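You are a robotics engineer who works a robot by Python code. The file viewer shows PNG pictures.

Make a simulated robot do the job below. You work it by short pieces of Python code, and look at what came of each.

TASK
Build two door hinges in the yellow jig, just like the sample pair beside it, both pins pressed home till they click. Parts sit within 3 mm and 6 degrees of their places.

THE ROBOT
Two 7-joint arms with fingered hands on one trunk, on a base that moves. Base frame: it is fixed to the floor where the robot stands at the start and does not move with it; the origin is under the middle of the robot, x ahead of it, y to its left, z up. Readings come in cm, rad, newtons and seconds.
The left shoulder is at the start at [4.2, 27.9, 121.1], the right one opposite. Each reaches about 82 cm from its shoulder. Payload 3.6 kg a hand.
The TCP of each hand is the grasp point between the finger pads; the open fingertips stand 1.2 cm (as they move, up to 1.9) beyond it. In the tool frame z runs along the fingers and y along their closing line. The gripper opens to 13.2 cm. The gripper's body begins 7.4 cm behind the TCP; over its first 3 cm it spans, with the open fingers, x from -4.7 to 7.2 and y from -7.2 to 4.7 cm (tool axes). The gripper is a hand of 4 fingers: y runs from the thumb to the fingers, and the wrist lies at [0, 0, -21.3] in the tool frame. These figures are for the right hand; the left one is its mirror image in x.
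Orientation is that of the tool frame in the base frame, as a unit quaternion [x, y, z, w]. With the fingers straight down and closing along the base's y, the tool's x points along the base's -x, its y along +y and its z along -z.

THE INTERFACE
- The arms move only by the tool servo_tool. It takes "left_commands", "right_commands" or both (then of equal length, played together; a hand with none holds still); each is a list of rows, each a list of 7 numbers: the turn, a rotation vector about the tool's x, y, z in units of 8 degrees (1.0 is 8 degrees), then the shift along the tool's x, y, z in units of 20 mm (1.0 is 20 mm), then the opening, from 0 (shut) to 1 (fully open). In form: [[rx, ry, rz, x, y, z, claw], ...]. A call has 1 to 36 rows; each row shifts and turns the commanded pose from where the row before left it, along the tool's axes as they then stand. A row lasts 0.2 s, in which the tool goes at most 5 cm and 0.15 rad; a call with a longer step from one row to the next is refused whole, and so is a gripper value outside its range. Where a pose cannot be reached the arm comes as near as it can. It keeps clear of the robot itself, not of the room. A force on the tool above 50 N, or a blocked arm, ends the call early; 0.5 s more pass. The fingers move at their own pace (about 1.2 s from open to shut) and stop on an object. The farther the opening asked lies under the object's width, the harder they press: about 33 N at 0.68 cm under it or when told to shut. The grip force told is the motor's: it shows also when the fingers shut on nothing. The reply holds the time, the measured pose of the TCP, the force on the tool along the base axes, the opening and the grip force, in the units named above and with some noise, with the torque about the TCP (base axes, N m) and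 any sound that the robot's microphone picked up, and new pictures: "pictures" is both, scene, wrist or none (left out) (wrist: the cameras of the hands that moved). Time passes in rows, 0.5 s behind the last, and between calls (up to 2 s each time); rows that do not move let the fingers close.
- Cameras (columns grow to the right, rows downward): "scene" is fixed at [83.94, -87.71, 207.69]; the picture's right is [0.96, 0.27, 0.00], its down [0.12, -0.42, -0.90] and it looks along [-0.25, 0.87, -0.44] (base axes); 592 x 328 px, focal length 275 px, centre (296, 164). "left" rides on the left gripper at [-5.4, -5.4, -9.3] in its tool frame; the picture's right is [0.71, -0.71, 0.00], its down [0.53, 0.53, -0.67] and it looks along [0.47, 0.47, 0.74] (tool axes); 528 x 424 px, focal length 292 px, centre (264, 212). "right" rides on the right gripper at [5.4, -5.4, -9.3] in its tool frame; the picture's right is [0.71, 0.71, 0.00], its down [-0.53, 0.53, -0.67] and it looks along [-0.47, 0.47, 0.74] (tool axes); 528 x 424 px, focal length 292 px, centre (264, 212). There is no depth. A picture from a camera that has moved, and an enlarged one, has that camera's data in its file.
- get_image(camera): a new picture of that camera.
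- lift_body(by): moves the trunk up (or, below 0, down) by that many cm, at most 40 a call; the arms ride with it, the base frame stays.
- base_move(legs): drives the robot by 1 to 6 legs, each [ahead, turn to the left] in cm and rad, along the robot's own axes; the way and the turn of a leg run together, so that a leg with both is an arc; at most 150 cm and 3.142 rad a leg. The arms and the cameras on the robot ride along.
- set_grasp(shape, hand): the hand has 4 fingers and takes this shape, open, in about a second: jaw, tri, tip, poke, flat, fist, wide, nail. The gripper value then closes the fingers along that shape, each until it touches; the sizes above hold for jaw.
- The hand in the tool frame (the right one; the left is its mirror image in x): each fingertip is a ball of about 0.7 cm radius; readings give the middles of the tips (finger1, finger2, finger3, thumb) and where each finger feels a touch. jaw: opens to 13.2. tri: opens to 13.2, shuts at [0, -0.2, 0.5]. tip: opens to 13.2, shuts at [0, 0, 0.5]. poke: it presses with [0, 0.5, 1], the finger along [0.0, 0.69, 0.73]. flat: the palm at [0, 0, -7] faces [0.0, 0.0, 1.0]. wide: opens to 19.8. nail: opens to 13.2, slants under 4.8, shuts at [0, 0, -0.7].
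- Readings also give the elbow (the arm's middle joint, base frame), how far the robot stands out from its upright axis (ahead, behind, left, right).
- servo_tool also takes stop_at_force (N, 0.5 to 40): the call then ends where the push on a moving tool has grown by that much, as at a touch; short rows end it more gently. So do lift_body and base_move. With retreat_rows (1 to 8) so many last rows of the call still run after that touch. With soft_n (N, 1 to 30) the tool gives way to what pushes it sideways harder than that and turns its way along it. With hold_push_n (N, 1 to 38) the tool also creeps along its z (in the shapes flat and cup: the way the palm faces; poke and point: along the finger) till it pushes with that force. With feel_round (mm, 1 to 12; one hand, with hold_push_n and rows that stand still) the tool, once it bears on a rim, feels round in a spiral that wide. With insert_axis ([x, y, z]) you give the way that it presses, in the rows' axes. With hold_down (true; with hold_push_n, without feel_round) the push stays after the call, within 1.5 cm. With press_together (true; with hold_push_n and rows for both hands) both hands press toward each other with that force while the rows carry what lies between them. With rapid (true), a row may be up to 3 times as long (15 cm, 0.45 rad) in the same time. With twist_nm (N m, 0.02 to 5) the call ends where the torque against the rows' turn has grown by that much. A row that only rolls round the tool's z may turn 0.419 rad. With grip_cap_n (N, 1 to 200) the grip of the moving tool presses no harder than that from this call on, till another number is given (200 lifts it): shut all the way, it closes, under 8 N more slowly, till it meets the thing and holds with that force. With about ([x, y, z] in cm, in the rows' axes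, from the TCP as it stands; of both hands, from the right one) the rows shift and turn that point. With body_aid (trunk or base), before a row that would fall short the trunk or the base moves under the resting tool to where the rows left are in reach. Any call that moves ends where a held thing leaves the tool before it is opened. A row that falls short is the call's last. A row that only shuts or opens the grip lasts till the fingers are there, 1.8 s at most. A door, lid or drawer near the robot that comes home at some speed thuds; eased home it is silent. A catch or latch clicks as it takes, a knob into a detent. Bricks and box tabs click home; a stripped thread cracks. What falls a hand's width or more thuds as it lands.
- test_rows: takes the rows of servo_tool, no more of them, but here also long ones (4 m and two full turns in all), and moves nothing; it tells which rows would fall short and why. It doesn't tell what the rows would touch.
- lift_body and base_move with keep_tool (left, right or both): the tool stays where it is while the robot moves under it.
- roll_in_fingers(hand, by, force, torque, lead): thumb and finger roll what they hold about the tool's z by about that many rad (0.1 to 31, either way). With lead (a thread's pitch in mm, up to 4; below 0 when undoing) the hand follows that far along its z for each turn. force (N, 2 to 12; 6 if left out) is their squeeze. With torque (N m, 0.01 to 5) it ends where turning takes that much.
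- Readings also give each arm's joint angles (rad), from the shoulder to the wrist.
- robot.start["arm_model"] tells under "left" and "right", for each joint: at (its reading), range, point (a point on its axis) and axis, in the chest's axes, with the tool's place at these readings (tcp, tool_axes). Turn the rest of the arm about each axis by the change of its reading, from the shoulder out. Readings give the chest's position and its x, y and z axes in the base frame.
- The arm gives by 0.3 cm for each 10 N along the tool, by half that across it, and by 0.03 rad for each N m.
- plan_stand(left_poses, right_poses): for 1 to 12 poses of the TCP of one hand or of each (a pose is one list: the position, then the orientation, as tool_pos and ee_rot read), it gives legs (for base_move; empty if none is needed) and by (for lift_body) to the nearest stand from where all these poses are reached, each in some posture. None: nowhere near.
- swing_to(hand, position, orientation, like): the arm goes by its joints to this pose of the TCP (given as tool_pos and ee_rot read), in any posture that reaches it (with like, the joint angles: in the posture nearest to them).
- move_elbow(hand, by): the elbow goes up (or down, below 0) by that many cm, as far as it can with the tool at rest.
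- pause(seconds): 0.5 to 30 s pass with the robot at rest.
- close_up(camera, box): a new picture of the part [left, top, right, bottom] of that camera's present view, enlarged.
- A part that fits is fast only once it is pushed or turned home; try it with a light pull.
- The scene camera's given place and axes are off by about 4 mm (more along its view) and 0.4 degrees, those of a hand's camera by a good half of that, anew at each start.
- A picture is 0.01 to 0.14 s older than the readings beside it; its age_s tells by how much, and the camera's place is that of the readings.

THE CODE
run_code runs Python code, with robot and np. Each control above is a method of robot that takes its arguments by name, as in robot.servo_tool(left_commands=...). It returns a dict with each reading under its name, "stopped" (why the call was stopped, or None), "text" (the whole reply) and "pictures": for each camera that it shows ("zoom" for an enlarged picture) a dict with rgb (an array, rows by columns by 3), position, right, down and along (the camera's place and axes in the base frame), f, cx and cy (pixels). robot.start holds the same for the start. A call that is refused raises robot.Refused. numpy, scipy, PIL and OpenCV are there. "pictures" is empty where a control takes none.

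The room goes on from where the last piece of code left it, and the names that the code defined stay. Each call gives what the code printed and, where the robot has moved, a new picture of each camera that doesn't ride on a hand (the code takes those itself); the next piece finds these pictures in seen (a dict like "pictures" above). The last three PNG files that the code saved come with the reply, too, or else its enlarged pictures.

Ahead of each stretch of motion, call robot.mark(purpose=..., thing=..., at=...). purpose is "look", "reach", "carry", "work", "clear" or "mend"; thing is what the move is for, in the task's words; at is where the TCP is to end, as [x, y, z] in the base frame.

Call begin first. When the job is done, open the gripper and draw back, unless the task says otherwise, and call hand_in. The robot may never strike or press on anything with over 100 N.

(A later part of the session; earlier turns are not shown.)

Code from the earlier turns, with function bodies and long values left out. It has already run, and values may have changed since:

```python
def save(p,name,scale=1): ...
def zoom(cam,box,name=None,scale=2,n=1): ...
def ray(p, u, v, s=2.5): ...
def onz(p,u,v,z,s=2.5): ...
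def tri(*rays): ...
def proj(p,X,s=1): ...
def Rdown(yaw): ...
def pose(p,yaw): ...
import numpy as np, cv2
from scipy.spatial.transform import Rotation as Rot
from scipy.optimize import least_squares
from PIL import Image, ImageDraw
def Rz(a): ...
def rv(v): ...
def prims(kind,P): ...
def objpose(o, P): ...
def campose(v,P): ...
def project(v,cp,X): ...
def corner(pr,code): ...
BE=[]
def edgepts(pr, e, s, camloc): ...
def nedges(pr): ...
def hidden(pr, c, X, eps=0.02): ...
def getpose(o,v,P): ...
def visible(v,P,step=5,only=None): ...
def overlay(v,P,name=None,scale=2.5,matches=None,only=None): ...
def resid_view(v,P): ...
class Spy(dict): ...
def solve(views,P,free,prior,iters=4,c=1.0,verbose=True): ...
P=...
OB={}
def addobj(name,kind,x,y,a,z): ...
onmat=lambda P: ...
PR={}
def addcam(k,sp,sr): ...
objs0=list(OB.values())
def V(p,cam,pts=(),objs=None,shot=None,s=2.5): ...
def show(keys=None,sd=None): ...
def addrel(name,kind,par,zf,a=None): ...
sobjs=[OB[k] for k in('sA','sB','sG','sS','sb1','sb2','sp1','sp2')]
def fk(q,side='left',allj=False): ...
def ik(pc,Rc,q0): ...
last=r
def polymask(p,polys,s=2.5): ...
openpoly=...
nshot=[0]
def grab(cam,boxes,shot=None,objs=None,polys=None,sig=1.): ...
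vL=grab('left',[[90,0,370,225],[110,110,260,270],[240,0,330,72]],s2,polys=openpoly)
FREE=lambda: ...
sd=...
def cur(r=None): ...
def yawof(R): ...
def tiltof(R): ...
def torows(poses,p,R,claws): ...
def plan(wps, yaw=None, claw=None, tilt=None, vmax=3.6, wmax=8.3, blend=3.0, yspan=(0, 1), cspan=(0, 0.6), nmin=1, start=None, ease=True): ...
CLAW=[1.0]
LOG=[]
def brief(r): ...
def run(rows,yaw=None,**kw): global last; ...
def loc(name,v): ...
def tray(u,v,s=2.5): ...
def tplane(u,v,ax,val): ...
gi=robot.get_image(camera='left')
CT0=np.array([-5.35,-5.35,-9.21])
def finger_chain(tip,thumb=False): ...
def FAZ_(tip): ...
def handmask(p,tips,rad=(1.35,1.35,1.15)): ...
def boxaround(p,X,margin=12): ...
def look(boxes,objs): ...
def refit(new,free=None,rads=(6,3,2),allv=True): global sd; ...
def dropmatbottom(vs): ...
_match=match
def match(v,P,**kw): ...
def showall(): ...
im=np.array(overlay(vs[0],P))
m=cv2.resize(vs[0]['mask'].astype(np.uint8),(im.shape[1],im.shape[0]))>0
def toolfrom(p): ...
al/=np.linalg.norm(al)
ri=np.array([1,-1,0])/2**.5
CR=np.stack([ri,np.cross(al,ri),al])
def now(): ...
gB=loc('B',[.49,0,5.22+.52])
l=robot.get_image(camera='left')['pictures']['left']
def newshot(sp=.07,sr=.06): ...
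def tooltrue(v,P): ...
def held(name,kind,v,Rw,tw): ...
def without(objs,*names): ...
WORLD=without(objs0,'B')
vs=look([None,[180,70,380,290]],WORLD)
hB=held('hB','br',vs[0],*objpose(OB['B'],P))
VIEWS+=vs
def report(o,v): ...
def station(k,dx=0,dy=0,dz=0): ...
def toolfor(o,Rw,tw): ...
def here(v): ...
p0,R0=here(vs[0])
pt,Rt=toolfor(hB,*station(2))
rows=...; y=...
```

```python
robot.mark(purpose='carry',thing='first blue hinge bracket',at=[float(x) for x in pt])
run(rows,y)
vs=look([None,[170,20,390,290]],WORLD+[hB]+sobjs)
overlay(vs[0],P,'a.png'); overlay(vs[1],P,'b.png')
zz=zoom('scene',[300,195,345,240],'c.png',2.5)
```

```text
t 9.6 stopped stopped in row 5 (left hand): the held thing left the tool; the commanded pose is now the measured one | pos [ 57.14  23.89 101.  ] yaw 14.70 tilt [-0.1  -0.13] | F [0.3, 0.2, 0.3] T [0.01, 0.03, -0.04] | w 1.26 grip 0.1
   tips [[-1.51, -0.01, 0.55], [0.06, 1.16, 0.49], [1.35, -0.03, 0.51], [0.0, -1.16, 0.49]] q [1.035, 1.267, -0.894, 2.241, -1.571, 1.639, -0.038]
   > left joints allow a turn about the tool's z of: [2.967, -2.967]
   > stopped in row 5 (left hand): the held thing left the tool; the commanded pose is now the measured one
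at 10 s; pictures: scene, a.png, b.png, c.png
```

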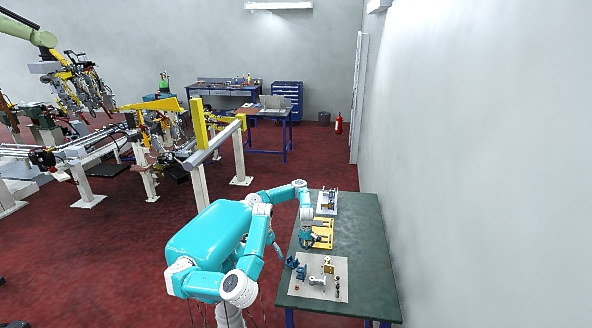

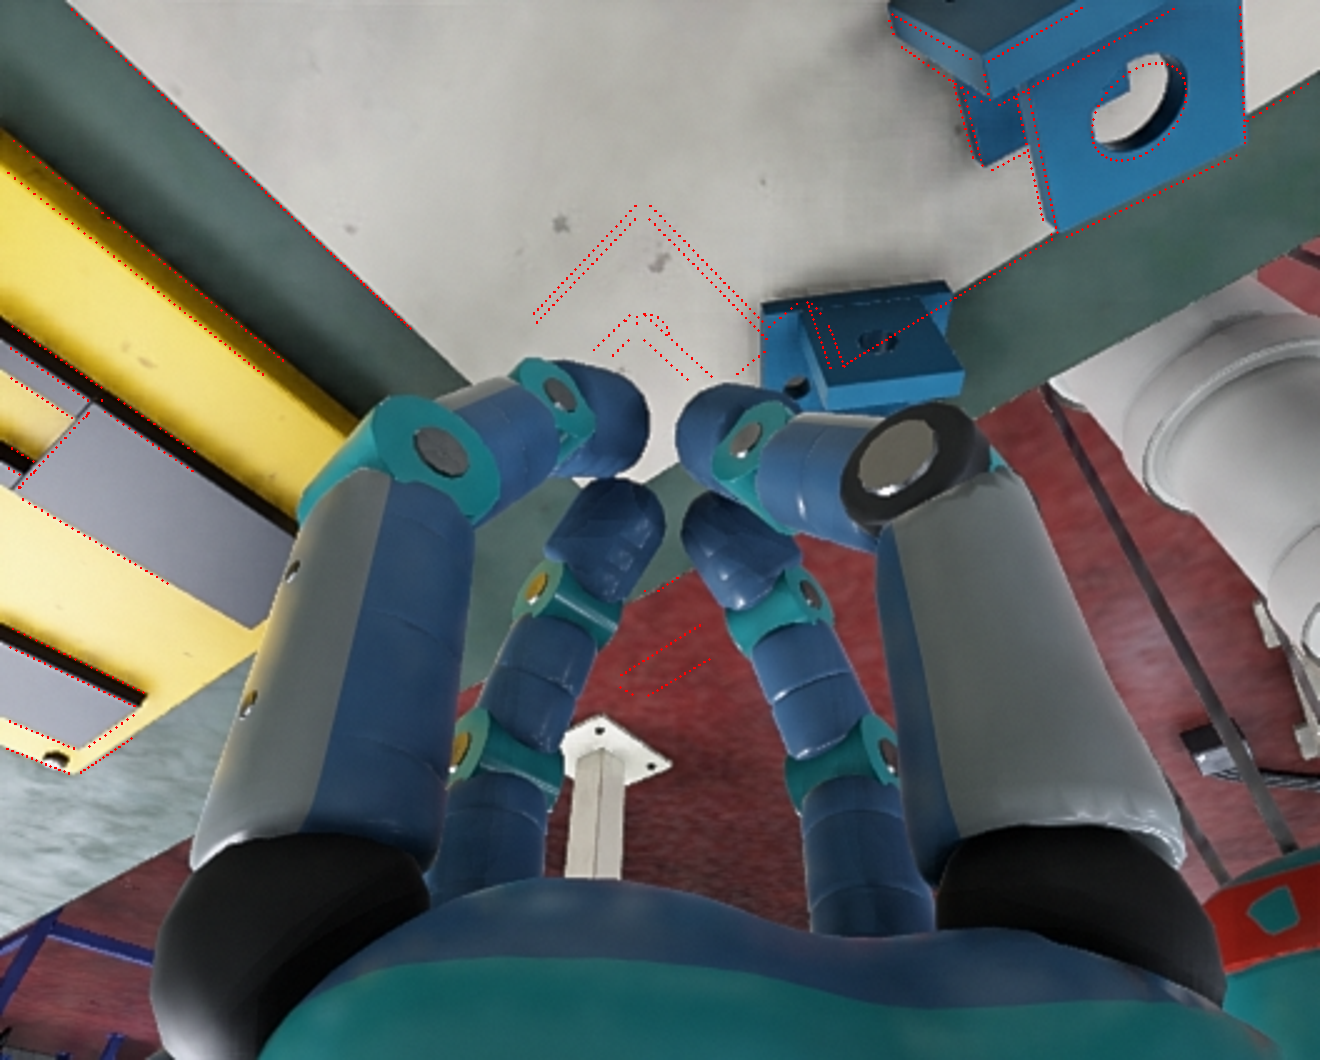

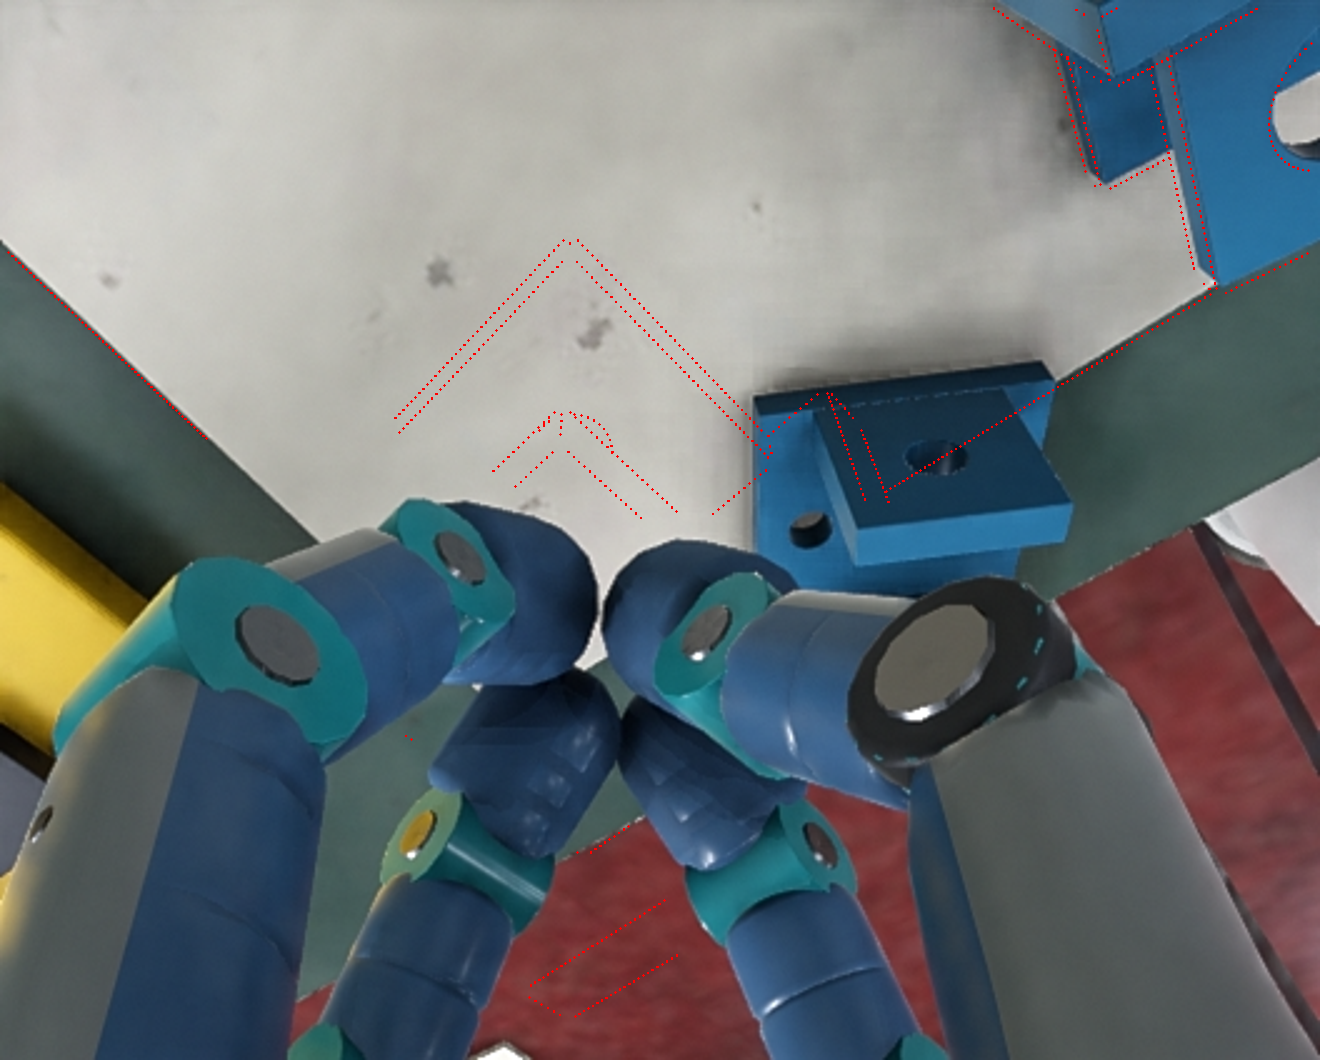

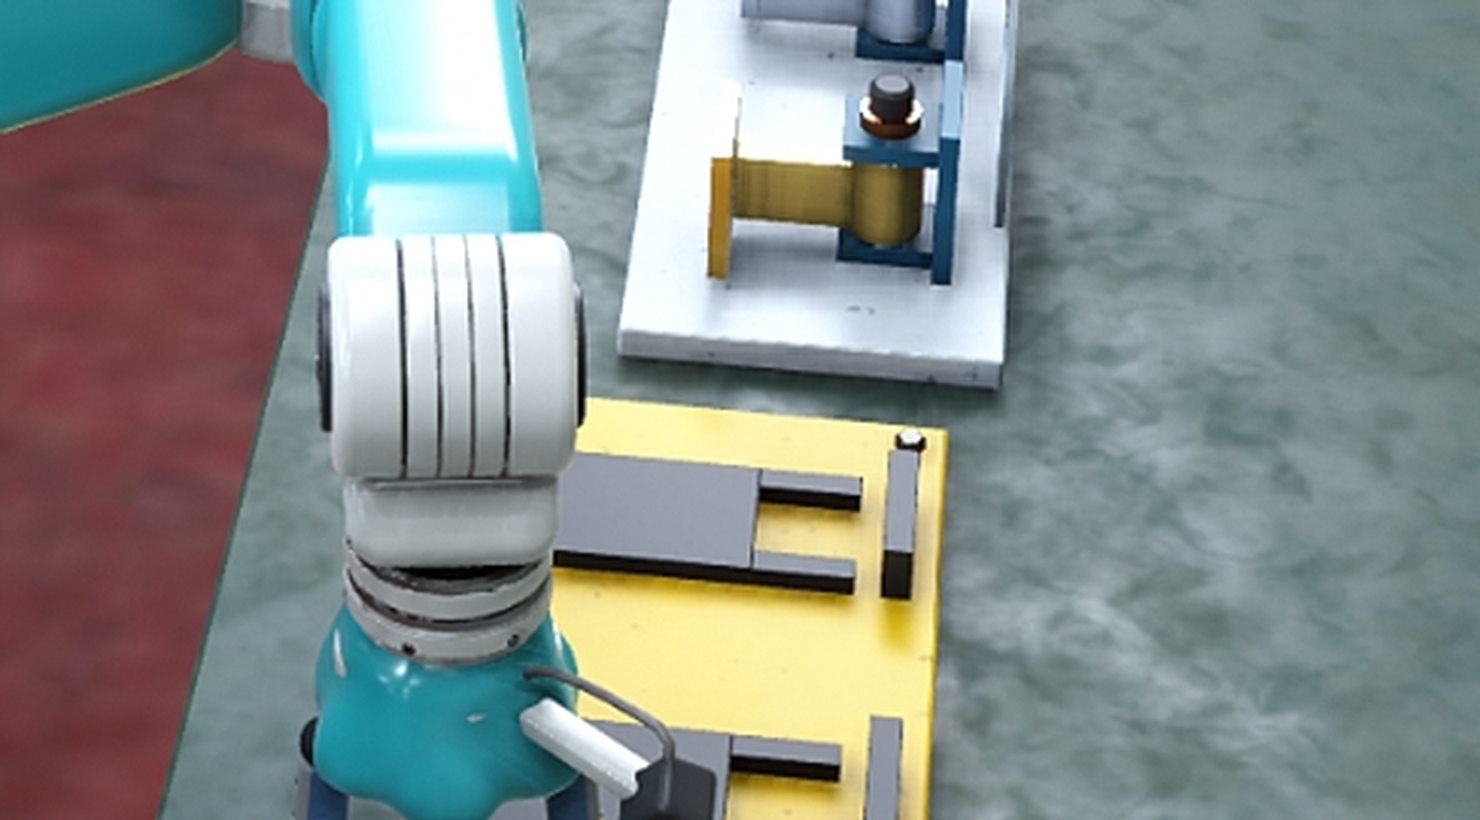

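```python
zf=zoom('scene',[278,245,322,285],'a.png',2.5)
zg=zoom('right',[310,130,430,240],'b.png',2.5)
rr=robot.get_image(camera='right')['pictures']['right']; save(rr,'c.png',2.5)
print(LOG[-1]['text']); print(np.array(rows[:6]))
```

```text
clock: 9.6
left_tool_pos: [57.14, 23.89, 101.0]
left_ee_rot: [-0.128, 0.992, -0.001, 0.001]
left_ft_force: [0.3, 0.2, 0.3]
left_torque: [0.01, 0.03, -0.04]
left_gripper_width: 1.26
left_grasp_force: 0.1
left_shape: jaw
left_fingertips: [[-1.51, -0.01, 0.55], [0.06, 1.16, 0.49], [1.35, -0.03, 0.51], [0.0, -1.16, 0.49]]
left_joint angles: [1.035, 1.267, -0.894, 2.241, -1.571, 1.639, -0.038]
left_elbow: [45.71, 50.78, 120.44]
right_tool_pos: [47.28, -7.64, 122.66]
right_ee_rot: [0.048, 0.999, 0.001, -0.001]
right_ft_force: [-0.2, 0.2, 0.0]
right_torque: [0.0, -0.02, 0.01]
right_gripper_width: 13.18
right_grasp_force: 0.0
right_shape: jaw
right_fingertips: [[7.17, -0.01, 0.45], [0.02, 7.17, 0.5], [-7.2, 0.02, 0.56], [0.03, -7.26, 0.5]]
right_joint angles: [1.833, 0.574, -0.862, 1.892, 2.037, -1.894, 0.278]
right_elbow: [49.48, -34.45, 133.63]
left joints allow a turn about the tool's z of: [2.967, -2.967]
trunk travel left (down, up): [-48.1, 19.4]
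robot x, y, heading: [18.98, -0.54, -0.096]
stands out: [45.4, 25.7, 60.1, 37.3]
chest position: [19.47, -0.76, 120.48]
chest axes: [[0.9952, -0.0962, -0.0152], [0.0962, 0.9954, 0.0008], [0.0151, -0.0023, 0.9999]]
stopped in row 5 (left hand): the held thing left the tool; the commanded pose is now the measured one
[[ 0.    0.    0.    0.   -0.   -0.69  0.  ]
 [ 0.    0.    0.   -0.02  0.04 -1.38  0.  ]
 [ 0.    0.    0.   -0.38  0.93 -1.3   0.  ]
 [-0.   -0.   -0.74 -0.39  0.95 -0.17  0.  ]
 [-0.   -0.   -1.   -0.38  0.71 -0.02  0.  ]
 [-0.   -0.   -1.   -0.48  0.65 -0.02  0.  ]]
at 10 s; pictures: a.png, b.png, c.png
```

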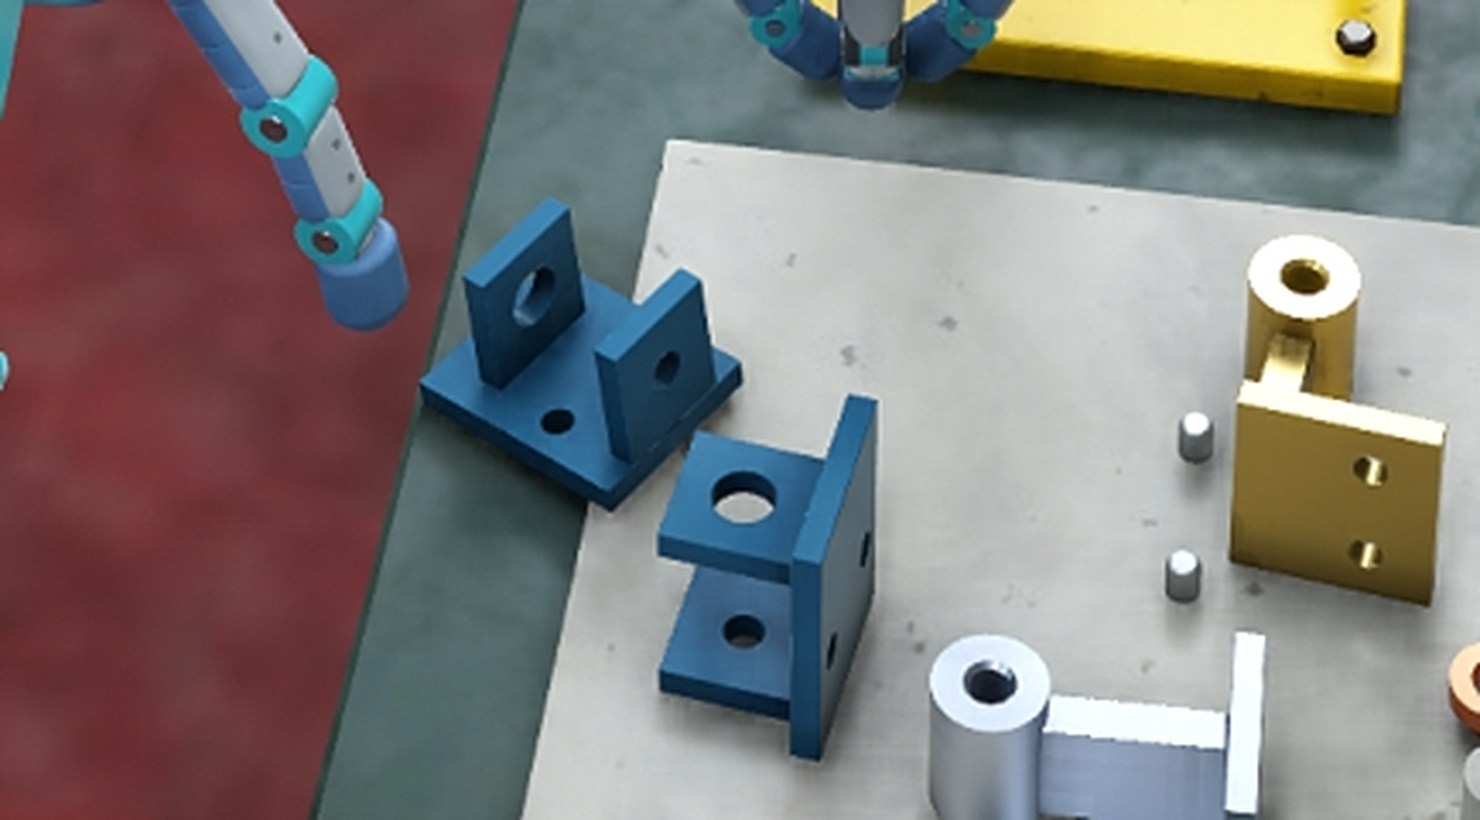

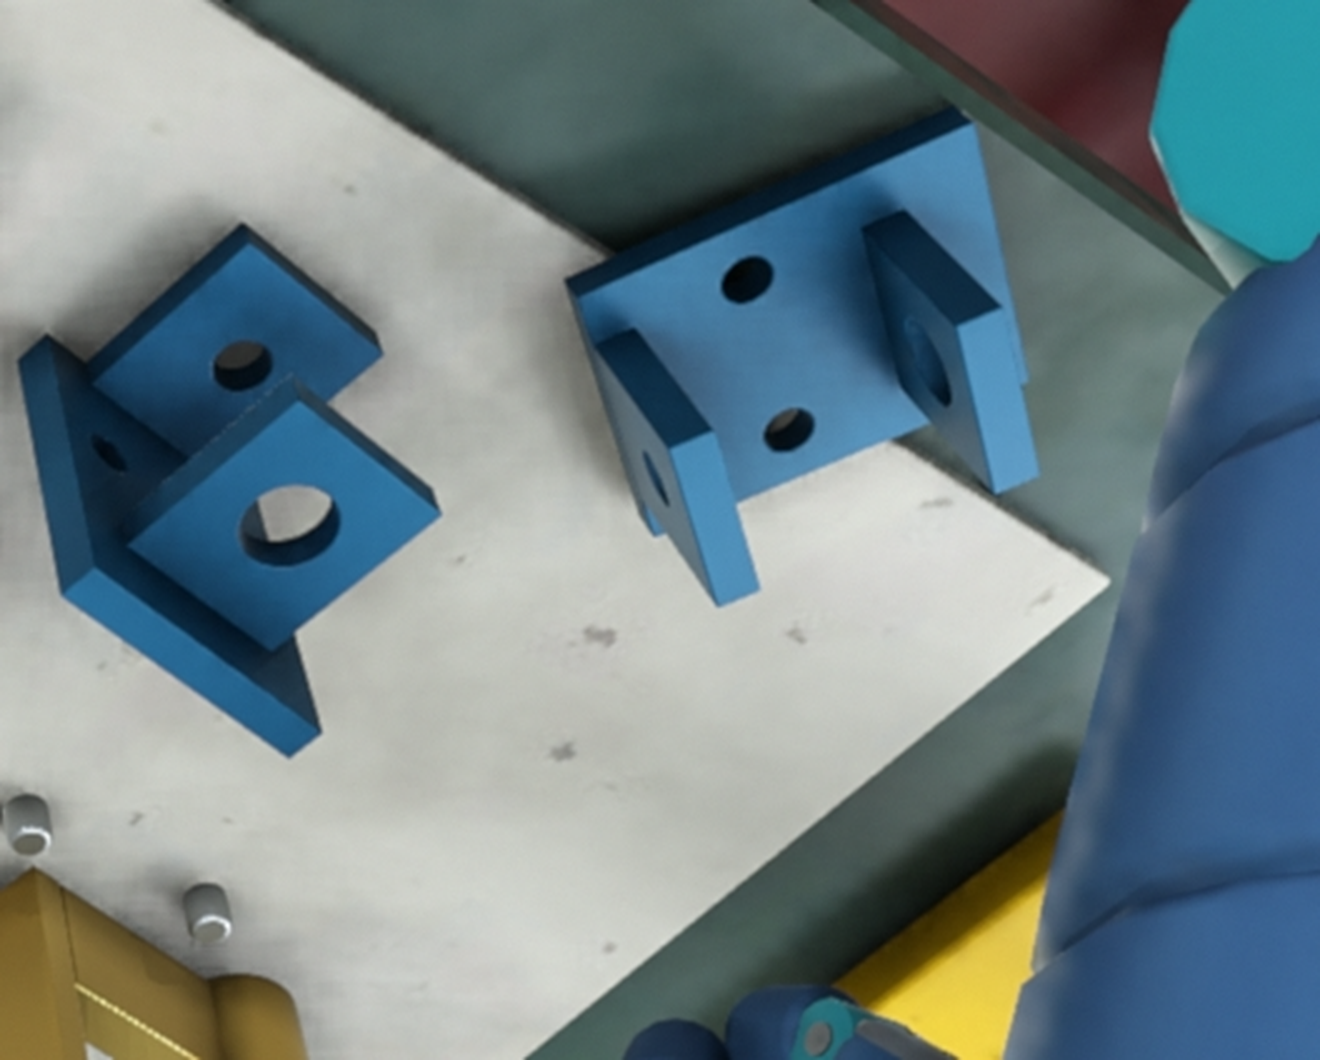

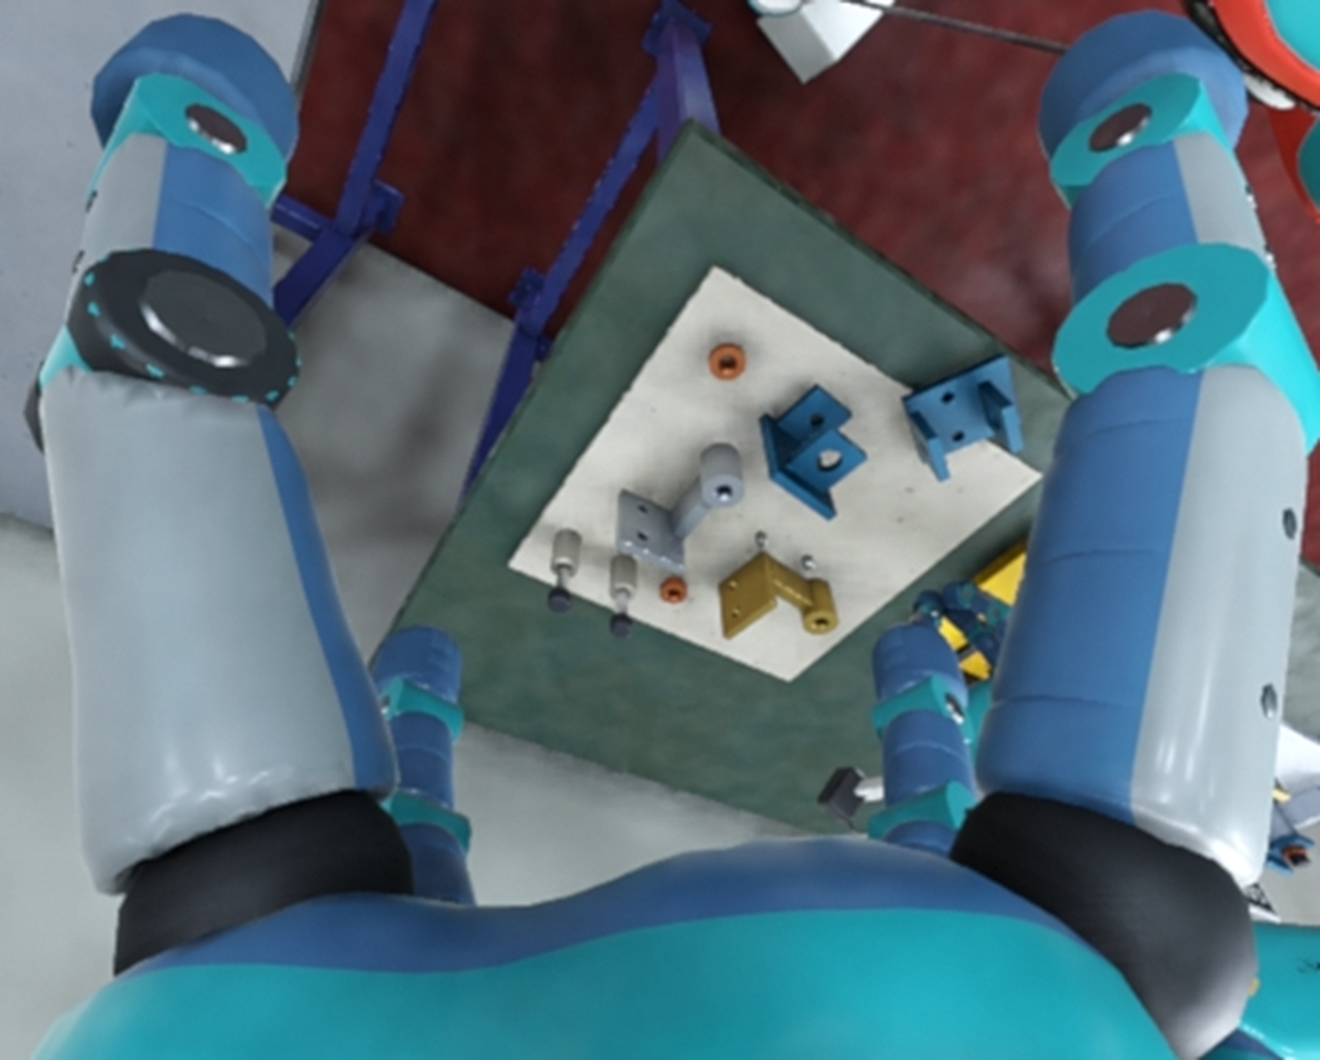

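```python
CT=CT0
print('hold: f1 DIP',tplane(469,326,1,-.9),'PIP',tplane(336,404,1,-1.),'| th DIP',tplane(805,401,0,-.9),'PIP',tplane(984,410,0,-1.),'| f2 DIP',tplane(495,624,0,-.9),'f3',tplane(852,627,1,-.9))
print('free: f1 DIP',tplane(425,297,1,-.9),'PIP',tplane(292,384,1,-1.),'| th DIP',tplane(884,343,0,-.9),'PIP',tplane(1078,377,0,-1.),'| f2 DIP',tplane(452,659,0,-.9),'f3',tplane(884,658,1,-.9))
print('shut: f1 DIP',tplane(560,394,1,-.9),'PIP',tplane(441,452,1,-1.),'| th DIP',tplane(745,440,0,-.9),'PIP',tplane(898,456,0,-1.),'| f2 DIP',tplane(538,587,0,-.9),'f3',tplane(809,593,1,-.9))
vh=VIEWS[-1]
def drawtips(v,tips,touch,name,s=2.5,r=.7):
    im=overlay(v,P); d=ImageDraw.Draw(im); Rt,tt=tooltrue(v,P); cp=campose(v,P)
    for t in tips:
        X=Rt@np.array(t)+tt; u=project(v,cp,X)*s; rr_=r*v['p']['f']/((X-cp[1])@cp[0][:,2])*s; d.ellipse([u[0]-rr_,u[1]-rr_,u[0]+rr_,u[1]+rr_],outline=(255,255,0),width=2)
    for t in touch:
        u=project(v,cp,Rt@np.array(t)+tt)*s; d.ellipse([u[0]-5,u[1]-5,u[0]+5,u[1]+5],fill=(0,255,0))
    im.save(name)
drawtips(vh,LOG[-2]['left_fingertips'],LOG[-2]['left_touch'],'a.png')
drawtips(VIEWS[-5],LOG[0]['left_fingertips'],[],'b.png')
zz=zoom('left',[200,120,330,250],'c.png',2)
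```

```text
hold: f1 DIP [-4.12 -0.9  -1.11] PIP [-4.92 -1.   -3.84] | th DIP [-0.9  -3.3  -1.84] PIP [-1.   -4.9  -3.91] | f2 DIP [-0.9   2.83 -1.53] f3 [ 3.74 -0.9  -1.05]
free: f1 DIP [-4.7  -0.9  -1.22] PIP [-5.28 -1.   -3.94] | th DIP [-0.9  -4.38 -1.88] PIP [-1.   -5.59 -4.2 ] | f2 DIP [-0.9   4.02 -1.57] f3 [ 4.65 -0.9  -1.2 ]
shut: f1 DIP [-2.73 -0.9  -1.02] PIP [-3.93 -1.   -3.57] | th DIP [-0.9  -2.39 -1.72] PIP [-1.   -4.08 -3.78] | f2 DIP [-0.9   1.76 -1.44] f3 [ 2.53 -0.9  -1.05]
at 10 s; pictures: a.png, b.png, c.png
```

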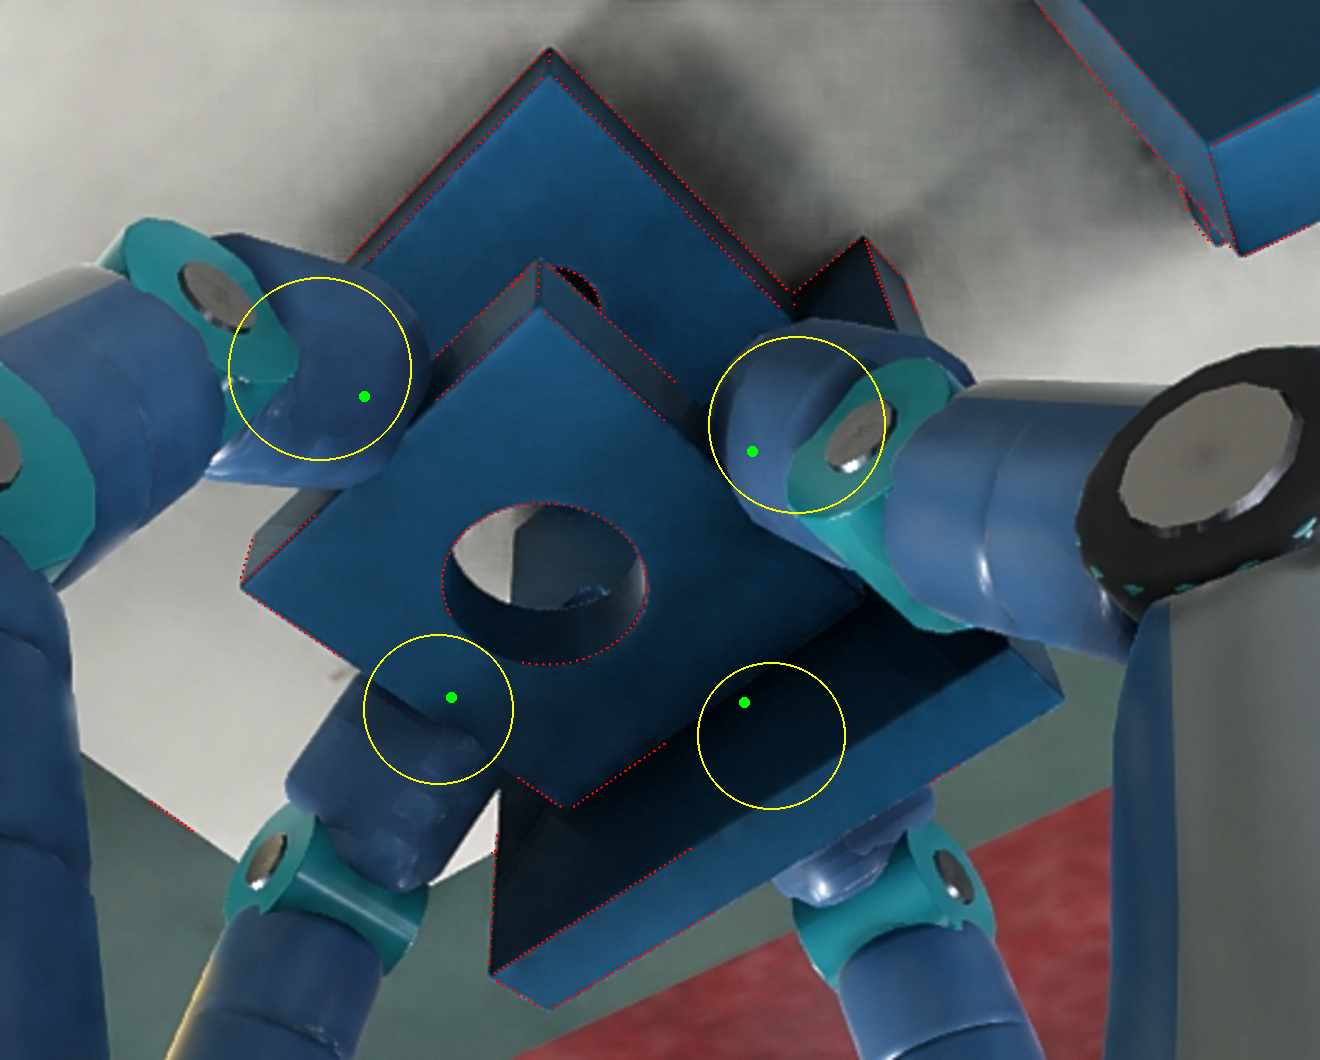

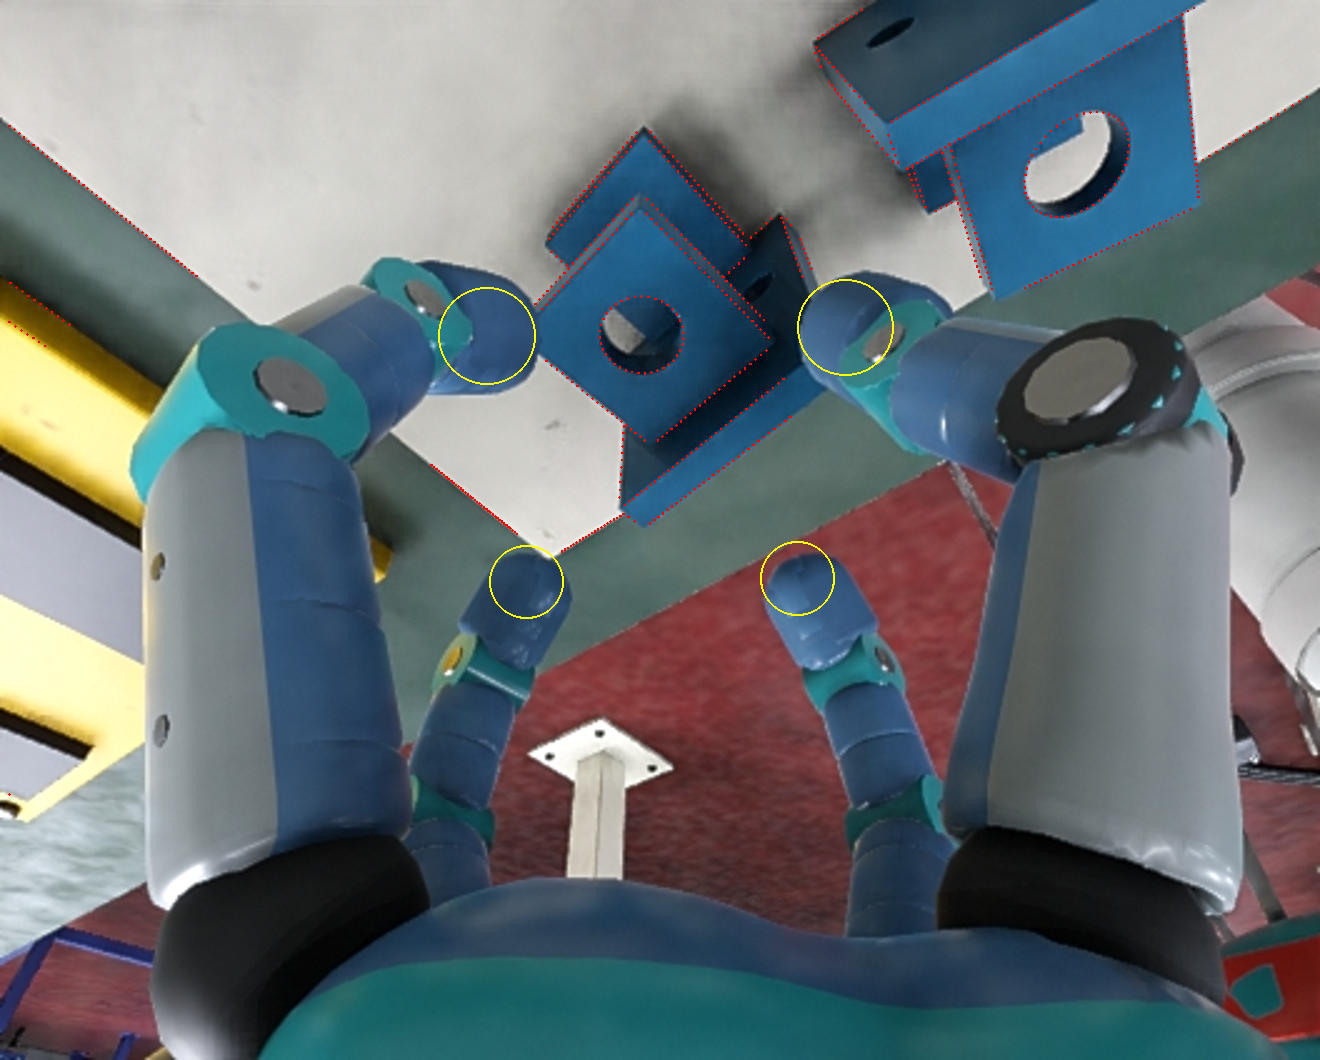

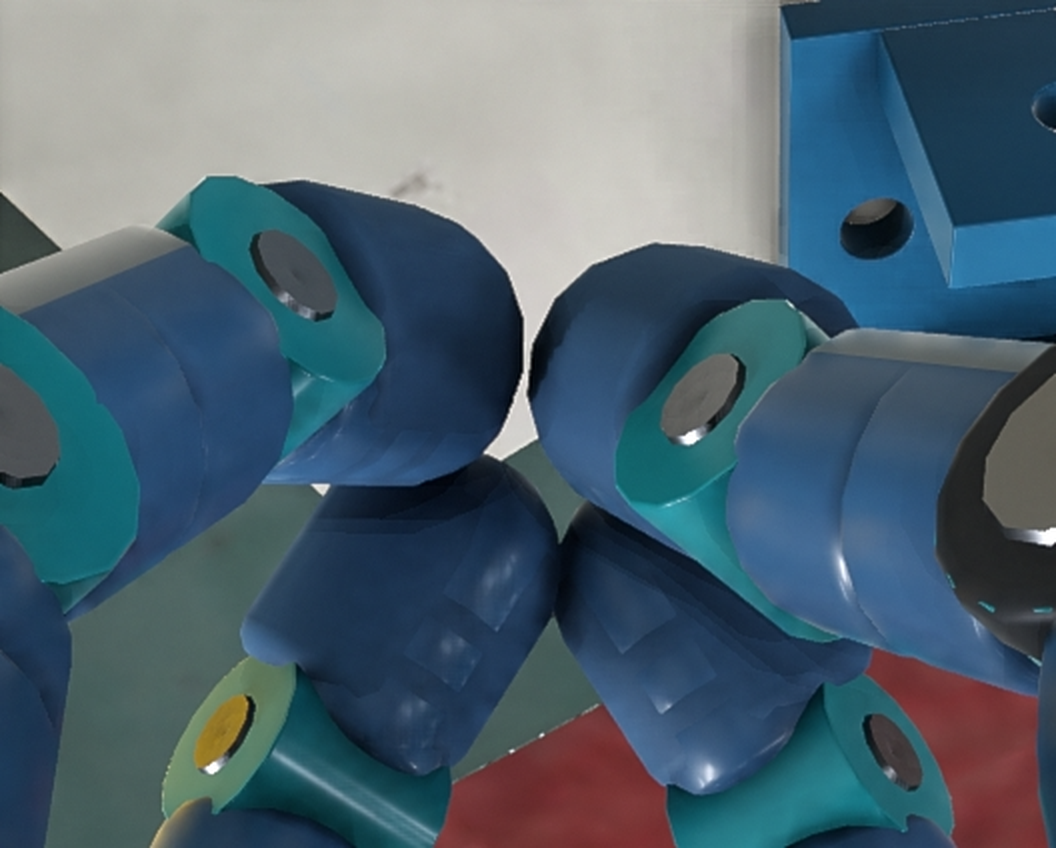

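```python
def freeobj(name,kind,R0,t0):
    for i in range(3): P[name+'.%d'%i]=t0[i]; P[name+'.%d'%(i+3)]=0.; PR[name+'.%d'%i]=(t0[i],5); PR[name+'.%d'%(i+3)]=(0,1)
    OB[name]=dict(name=name,kind=kind,pose=lambda v,P:(rv([P[name+'.%d'%i] for i in(3,4,5)])@R0,np.array([P[name+'.%d'%i] for i in range(3)]))); return OB[name]
B2=freeobj('B2','br',Rz(np.radians(150))@rv([0,np.pi/2,0]),np.array([53,21,91.4]))
addobj('A2','br',P['A.x'],P['A.y'],3,onmat)
WORLD=without(objs0,'A','B')+[OB['A2'],B2]
sR=newshot()
# lying bracket: local +X down, +Z toward the far left, +Y toward -y/-x
vf=V(zf,'scene',[('B2',2,(0,1,1),(420,383)),('B2',2,(0,1,0),(608,492)),('B2',2,(0,0,0),(740,362)),('B2',1,(0,1,1),(464,277)),('B2',1,(0,0,1),(549,198)),('B2',0,(0,1,0),(611,360)),('B2',0,(0,0,0),(700,277)),
  ('A2',2,(0,0,1),(791,558)),('A2',2,(1,1,1),(877,399)),('A2',1,(0,0,1),(658,534)),('A2',3,(),(744,497))],objs=WORLD)
vg=V(zg,'right',[('B2',2,(0,1,1),(974,122)),('B2',2,(0,1,0),(578,298)),('B2',1,(0,0,1),(1039,474)),('B2',0,(0,0,0),(719,606)),('B2',0,(0,1,0),(671,447)),('A2',3,(),(290,525)),('A2',2,(1,1,1),(290,757))],objs=WORLD,shot=sR)
vg['mask']=polymask(zg,openpoly+[[(910,580),(1030,580),(1030,700),(910,700)]])
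fr=['B2.%d'%i for i in range(6)]+['A2.x','A2.y','A2.a']
solve([vf,vg],P,fr,PR,iters=6,c=3); vf['psig']=vg['psig']=4
last['left_fingertips']=[[-1.1,0,.5],[0,1.05,.5],[1.1,0,.5],[0,-1.05,.5]]
vs=look([None,[290,0,528,190]],WORLD)
refit([vf,vg]+vs,rads=(8,4,2)); VIEWS+=[vf,vg]+vs
show(['A2.x','A2.y','A2.a','zm','zj']+['left.%d'%i for i in range(6)]); RB,tB=B2['pose'](None,P); print(RB,tB)
overlay(vf,P,'a.png'); overlay(vg,P,'b.png'); overlay(vs[0],P,'c.png')
print('table edge',onz(zf,520,5,88.1),onz(zf,315,815,88.1))
```

```text
[(22, 0.27), (14, 0.29)]
[(728, 0.21), (638, 0.21), (375, 0.11), (425, 0.18)]
A2.x=56.19, A2.y=14.15, A2.a=-0.42, zm=88.62, zj=89.44, left.0=-0.13, left.1=0.07, left.2=0.09, left.3=0.04, left.4=0.06, left.5=0.10
[[ 0.11 -0.41 -0.9 ]
 [ 0.01 -0.91  0.42]
 [-0.99 -0.06 -0.1 ]] [52.41 20.13 91.66]
table edge [43.96 37.71 88.1 ] [47.61  8.07 88.1 ]
at 10 s; pictures: a.png, b.png, c.png
```

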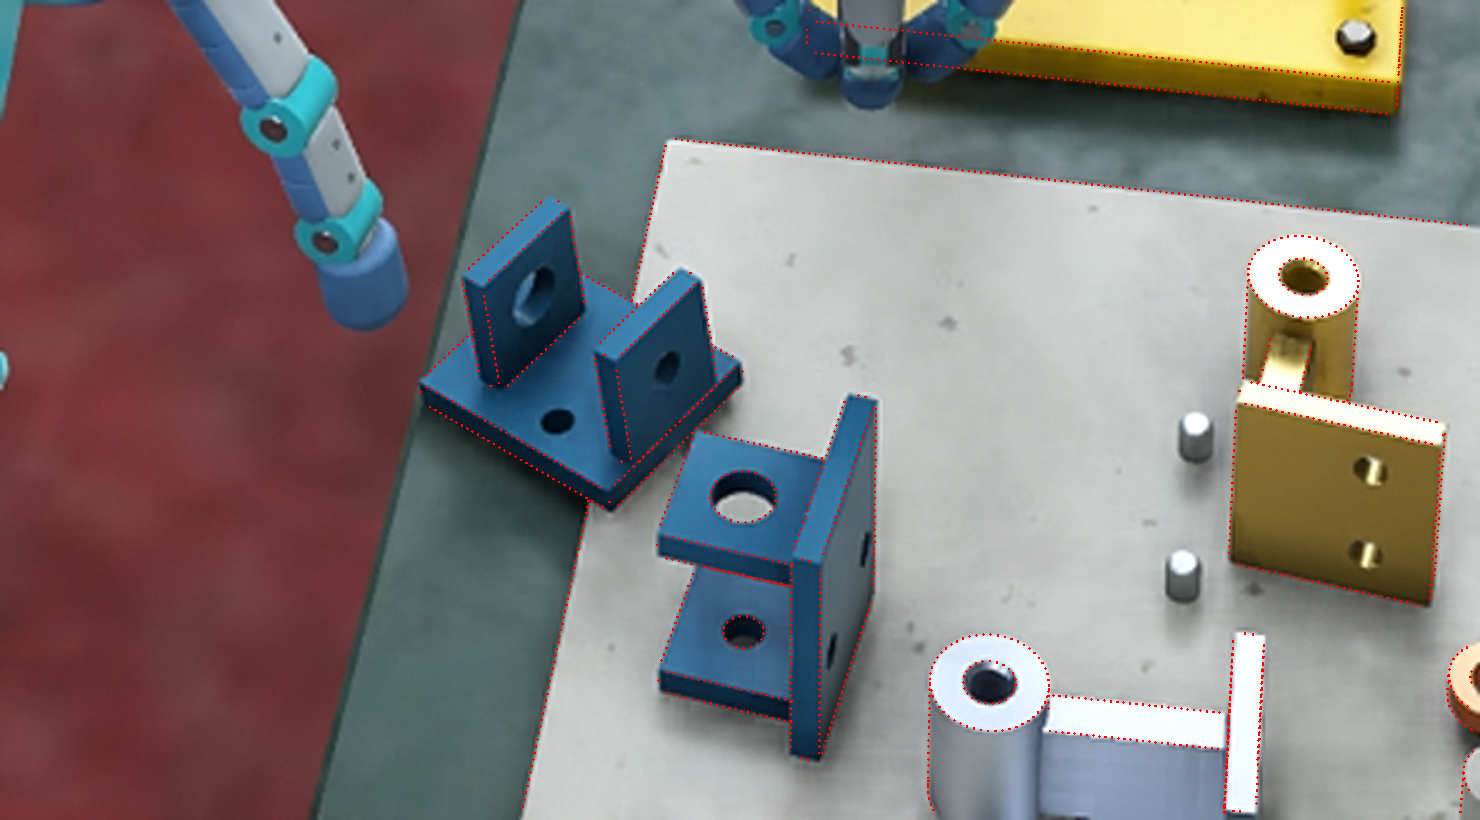

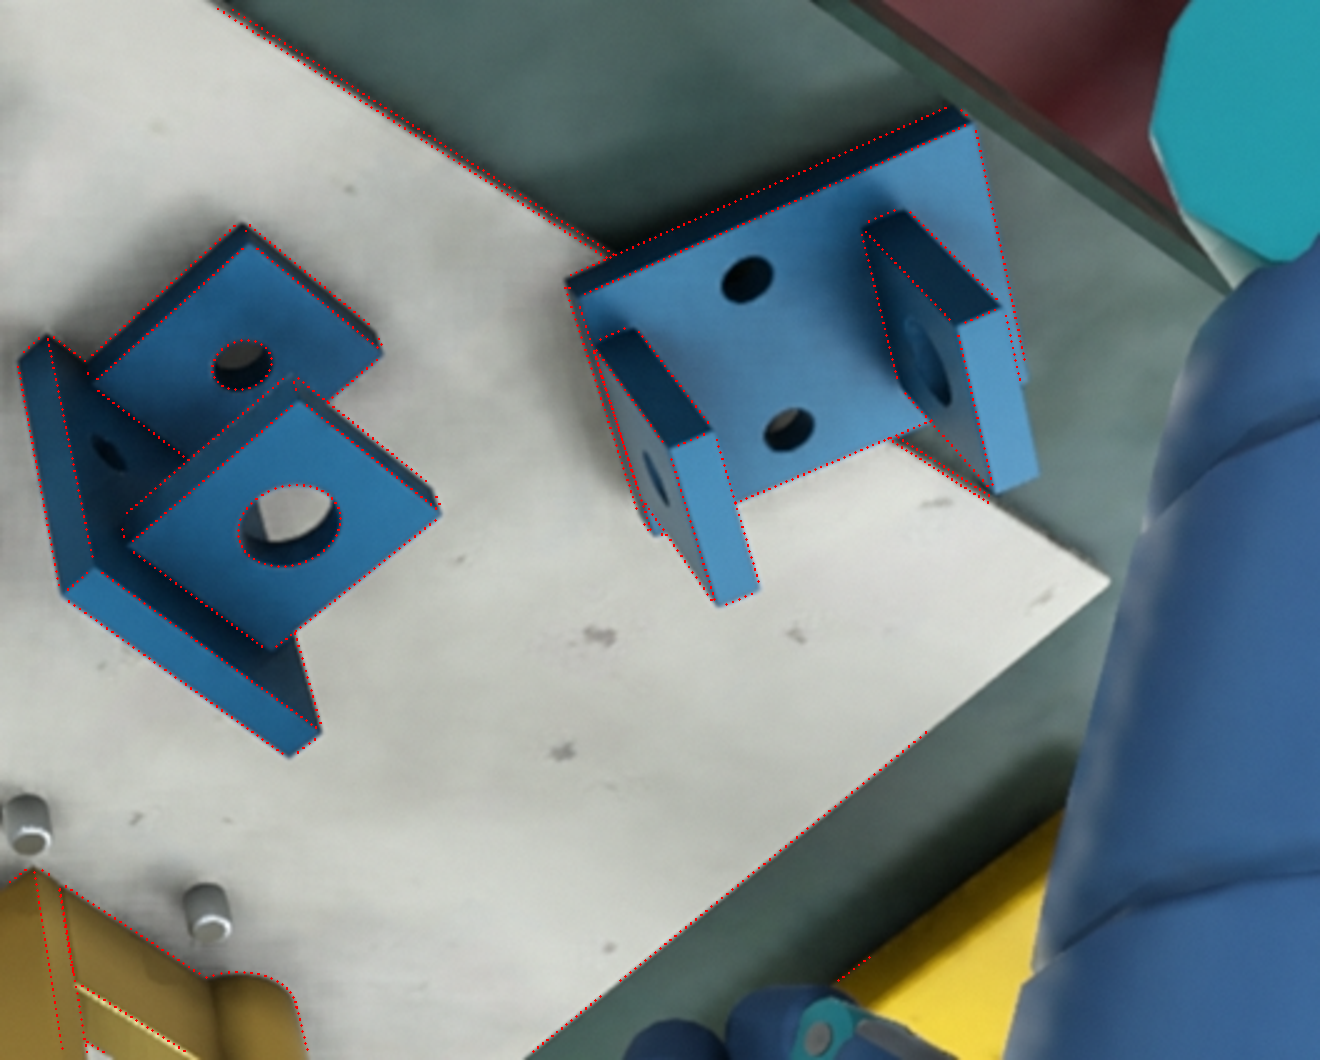

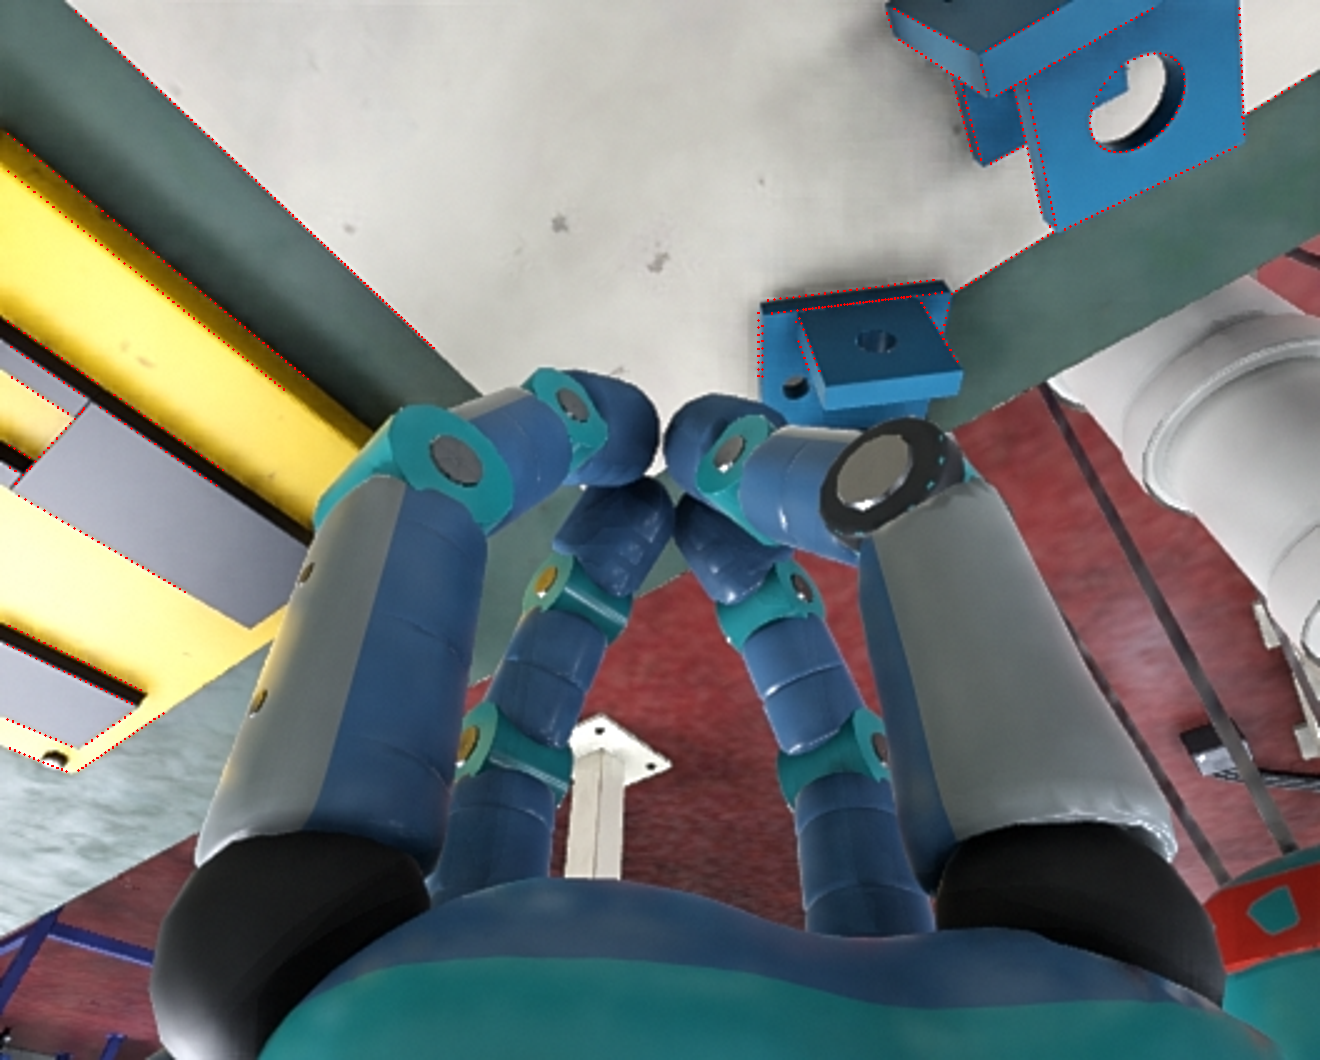

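```python
gA=loc('A2',[P['ep']+P['pt']/2,0,P['eh']+.7+.47]); print(gA)
robot.mark(purpose='reach',thing='upright blue hinge bracket',at=[float(x) for x in gA])
CLAW[0]=0.05
rows,y=plan([gA+[0,0,5],gA+[0,0,2.0]],yaw=np.degrees(P['A2.a'])-45,claw=3.2/13.2,yspan=(0,.85),start=here(vs[0]),blend=2.5)
run(rows,y)
vs=look([None,[130,60,400,290]],WORLD); refit(vs); VIEWS+=vs
show(['A2.x','A2.y','A2.a','zm','zj']+['left.%d'%i for i in range(6)]); print(here(vs[0])[0],loc('A2',[P['ep']+P['pt']/2,0,P['eh']+.7+.47]))
drawtips(vs[1],last['left_fingertips'],[],'a.png')
zz=zoom('scene',[288,245,322,285],'b.png',2.5)
```

```text
[58.6  14.13 95.39]
t 12.4 stopped None | pos [58.52 14.16 97.4 ] yaw -45.18 tilt [0.15 0.06] | F [-1.1, 0.2, 0.6] T [-0.02, -0.01, -0.02] | w 3.15 grip 0.0
   tips [[-2.19, -0.02, 0.49], [0.05, 2.17, 0.45], [2.29, -0.03, 0.49], [-0.04, -2.17, 0.48]] q [1.141, 0.909, -1.051, 2.087, -1.71, 1.672, -0.901]
   > left joints allow a turn about the tool's z of: [2.094, -3.84]
[(406, 0.18), (370, 0.32)]
A2.x=56.30, A2.y=14.07, A2.a=-0.49, zm=88.63, zj=89.45, left.0=-0.12, left.1=-0.02, left.2=-0.01, left.3=0.05, left.4=0.05, left.5=0.10
[58.61 14.02 97.4 ] [58.71 14.05 95.4 ]
at 12 s; pictures: scene, a.png, b.png
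```

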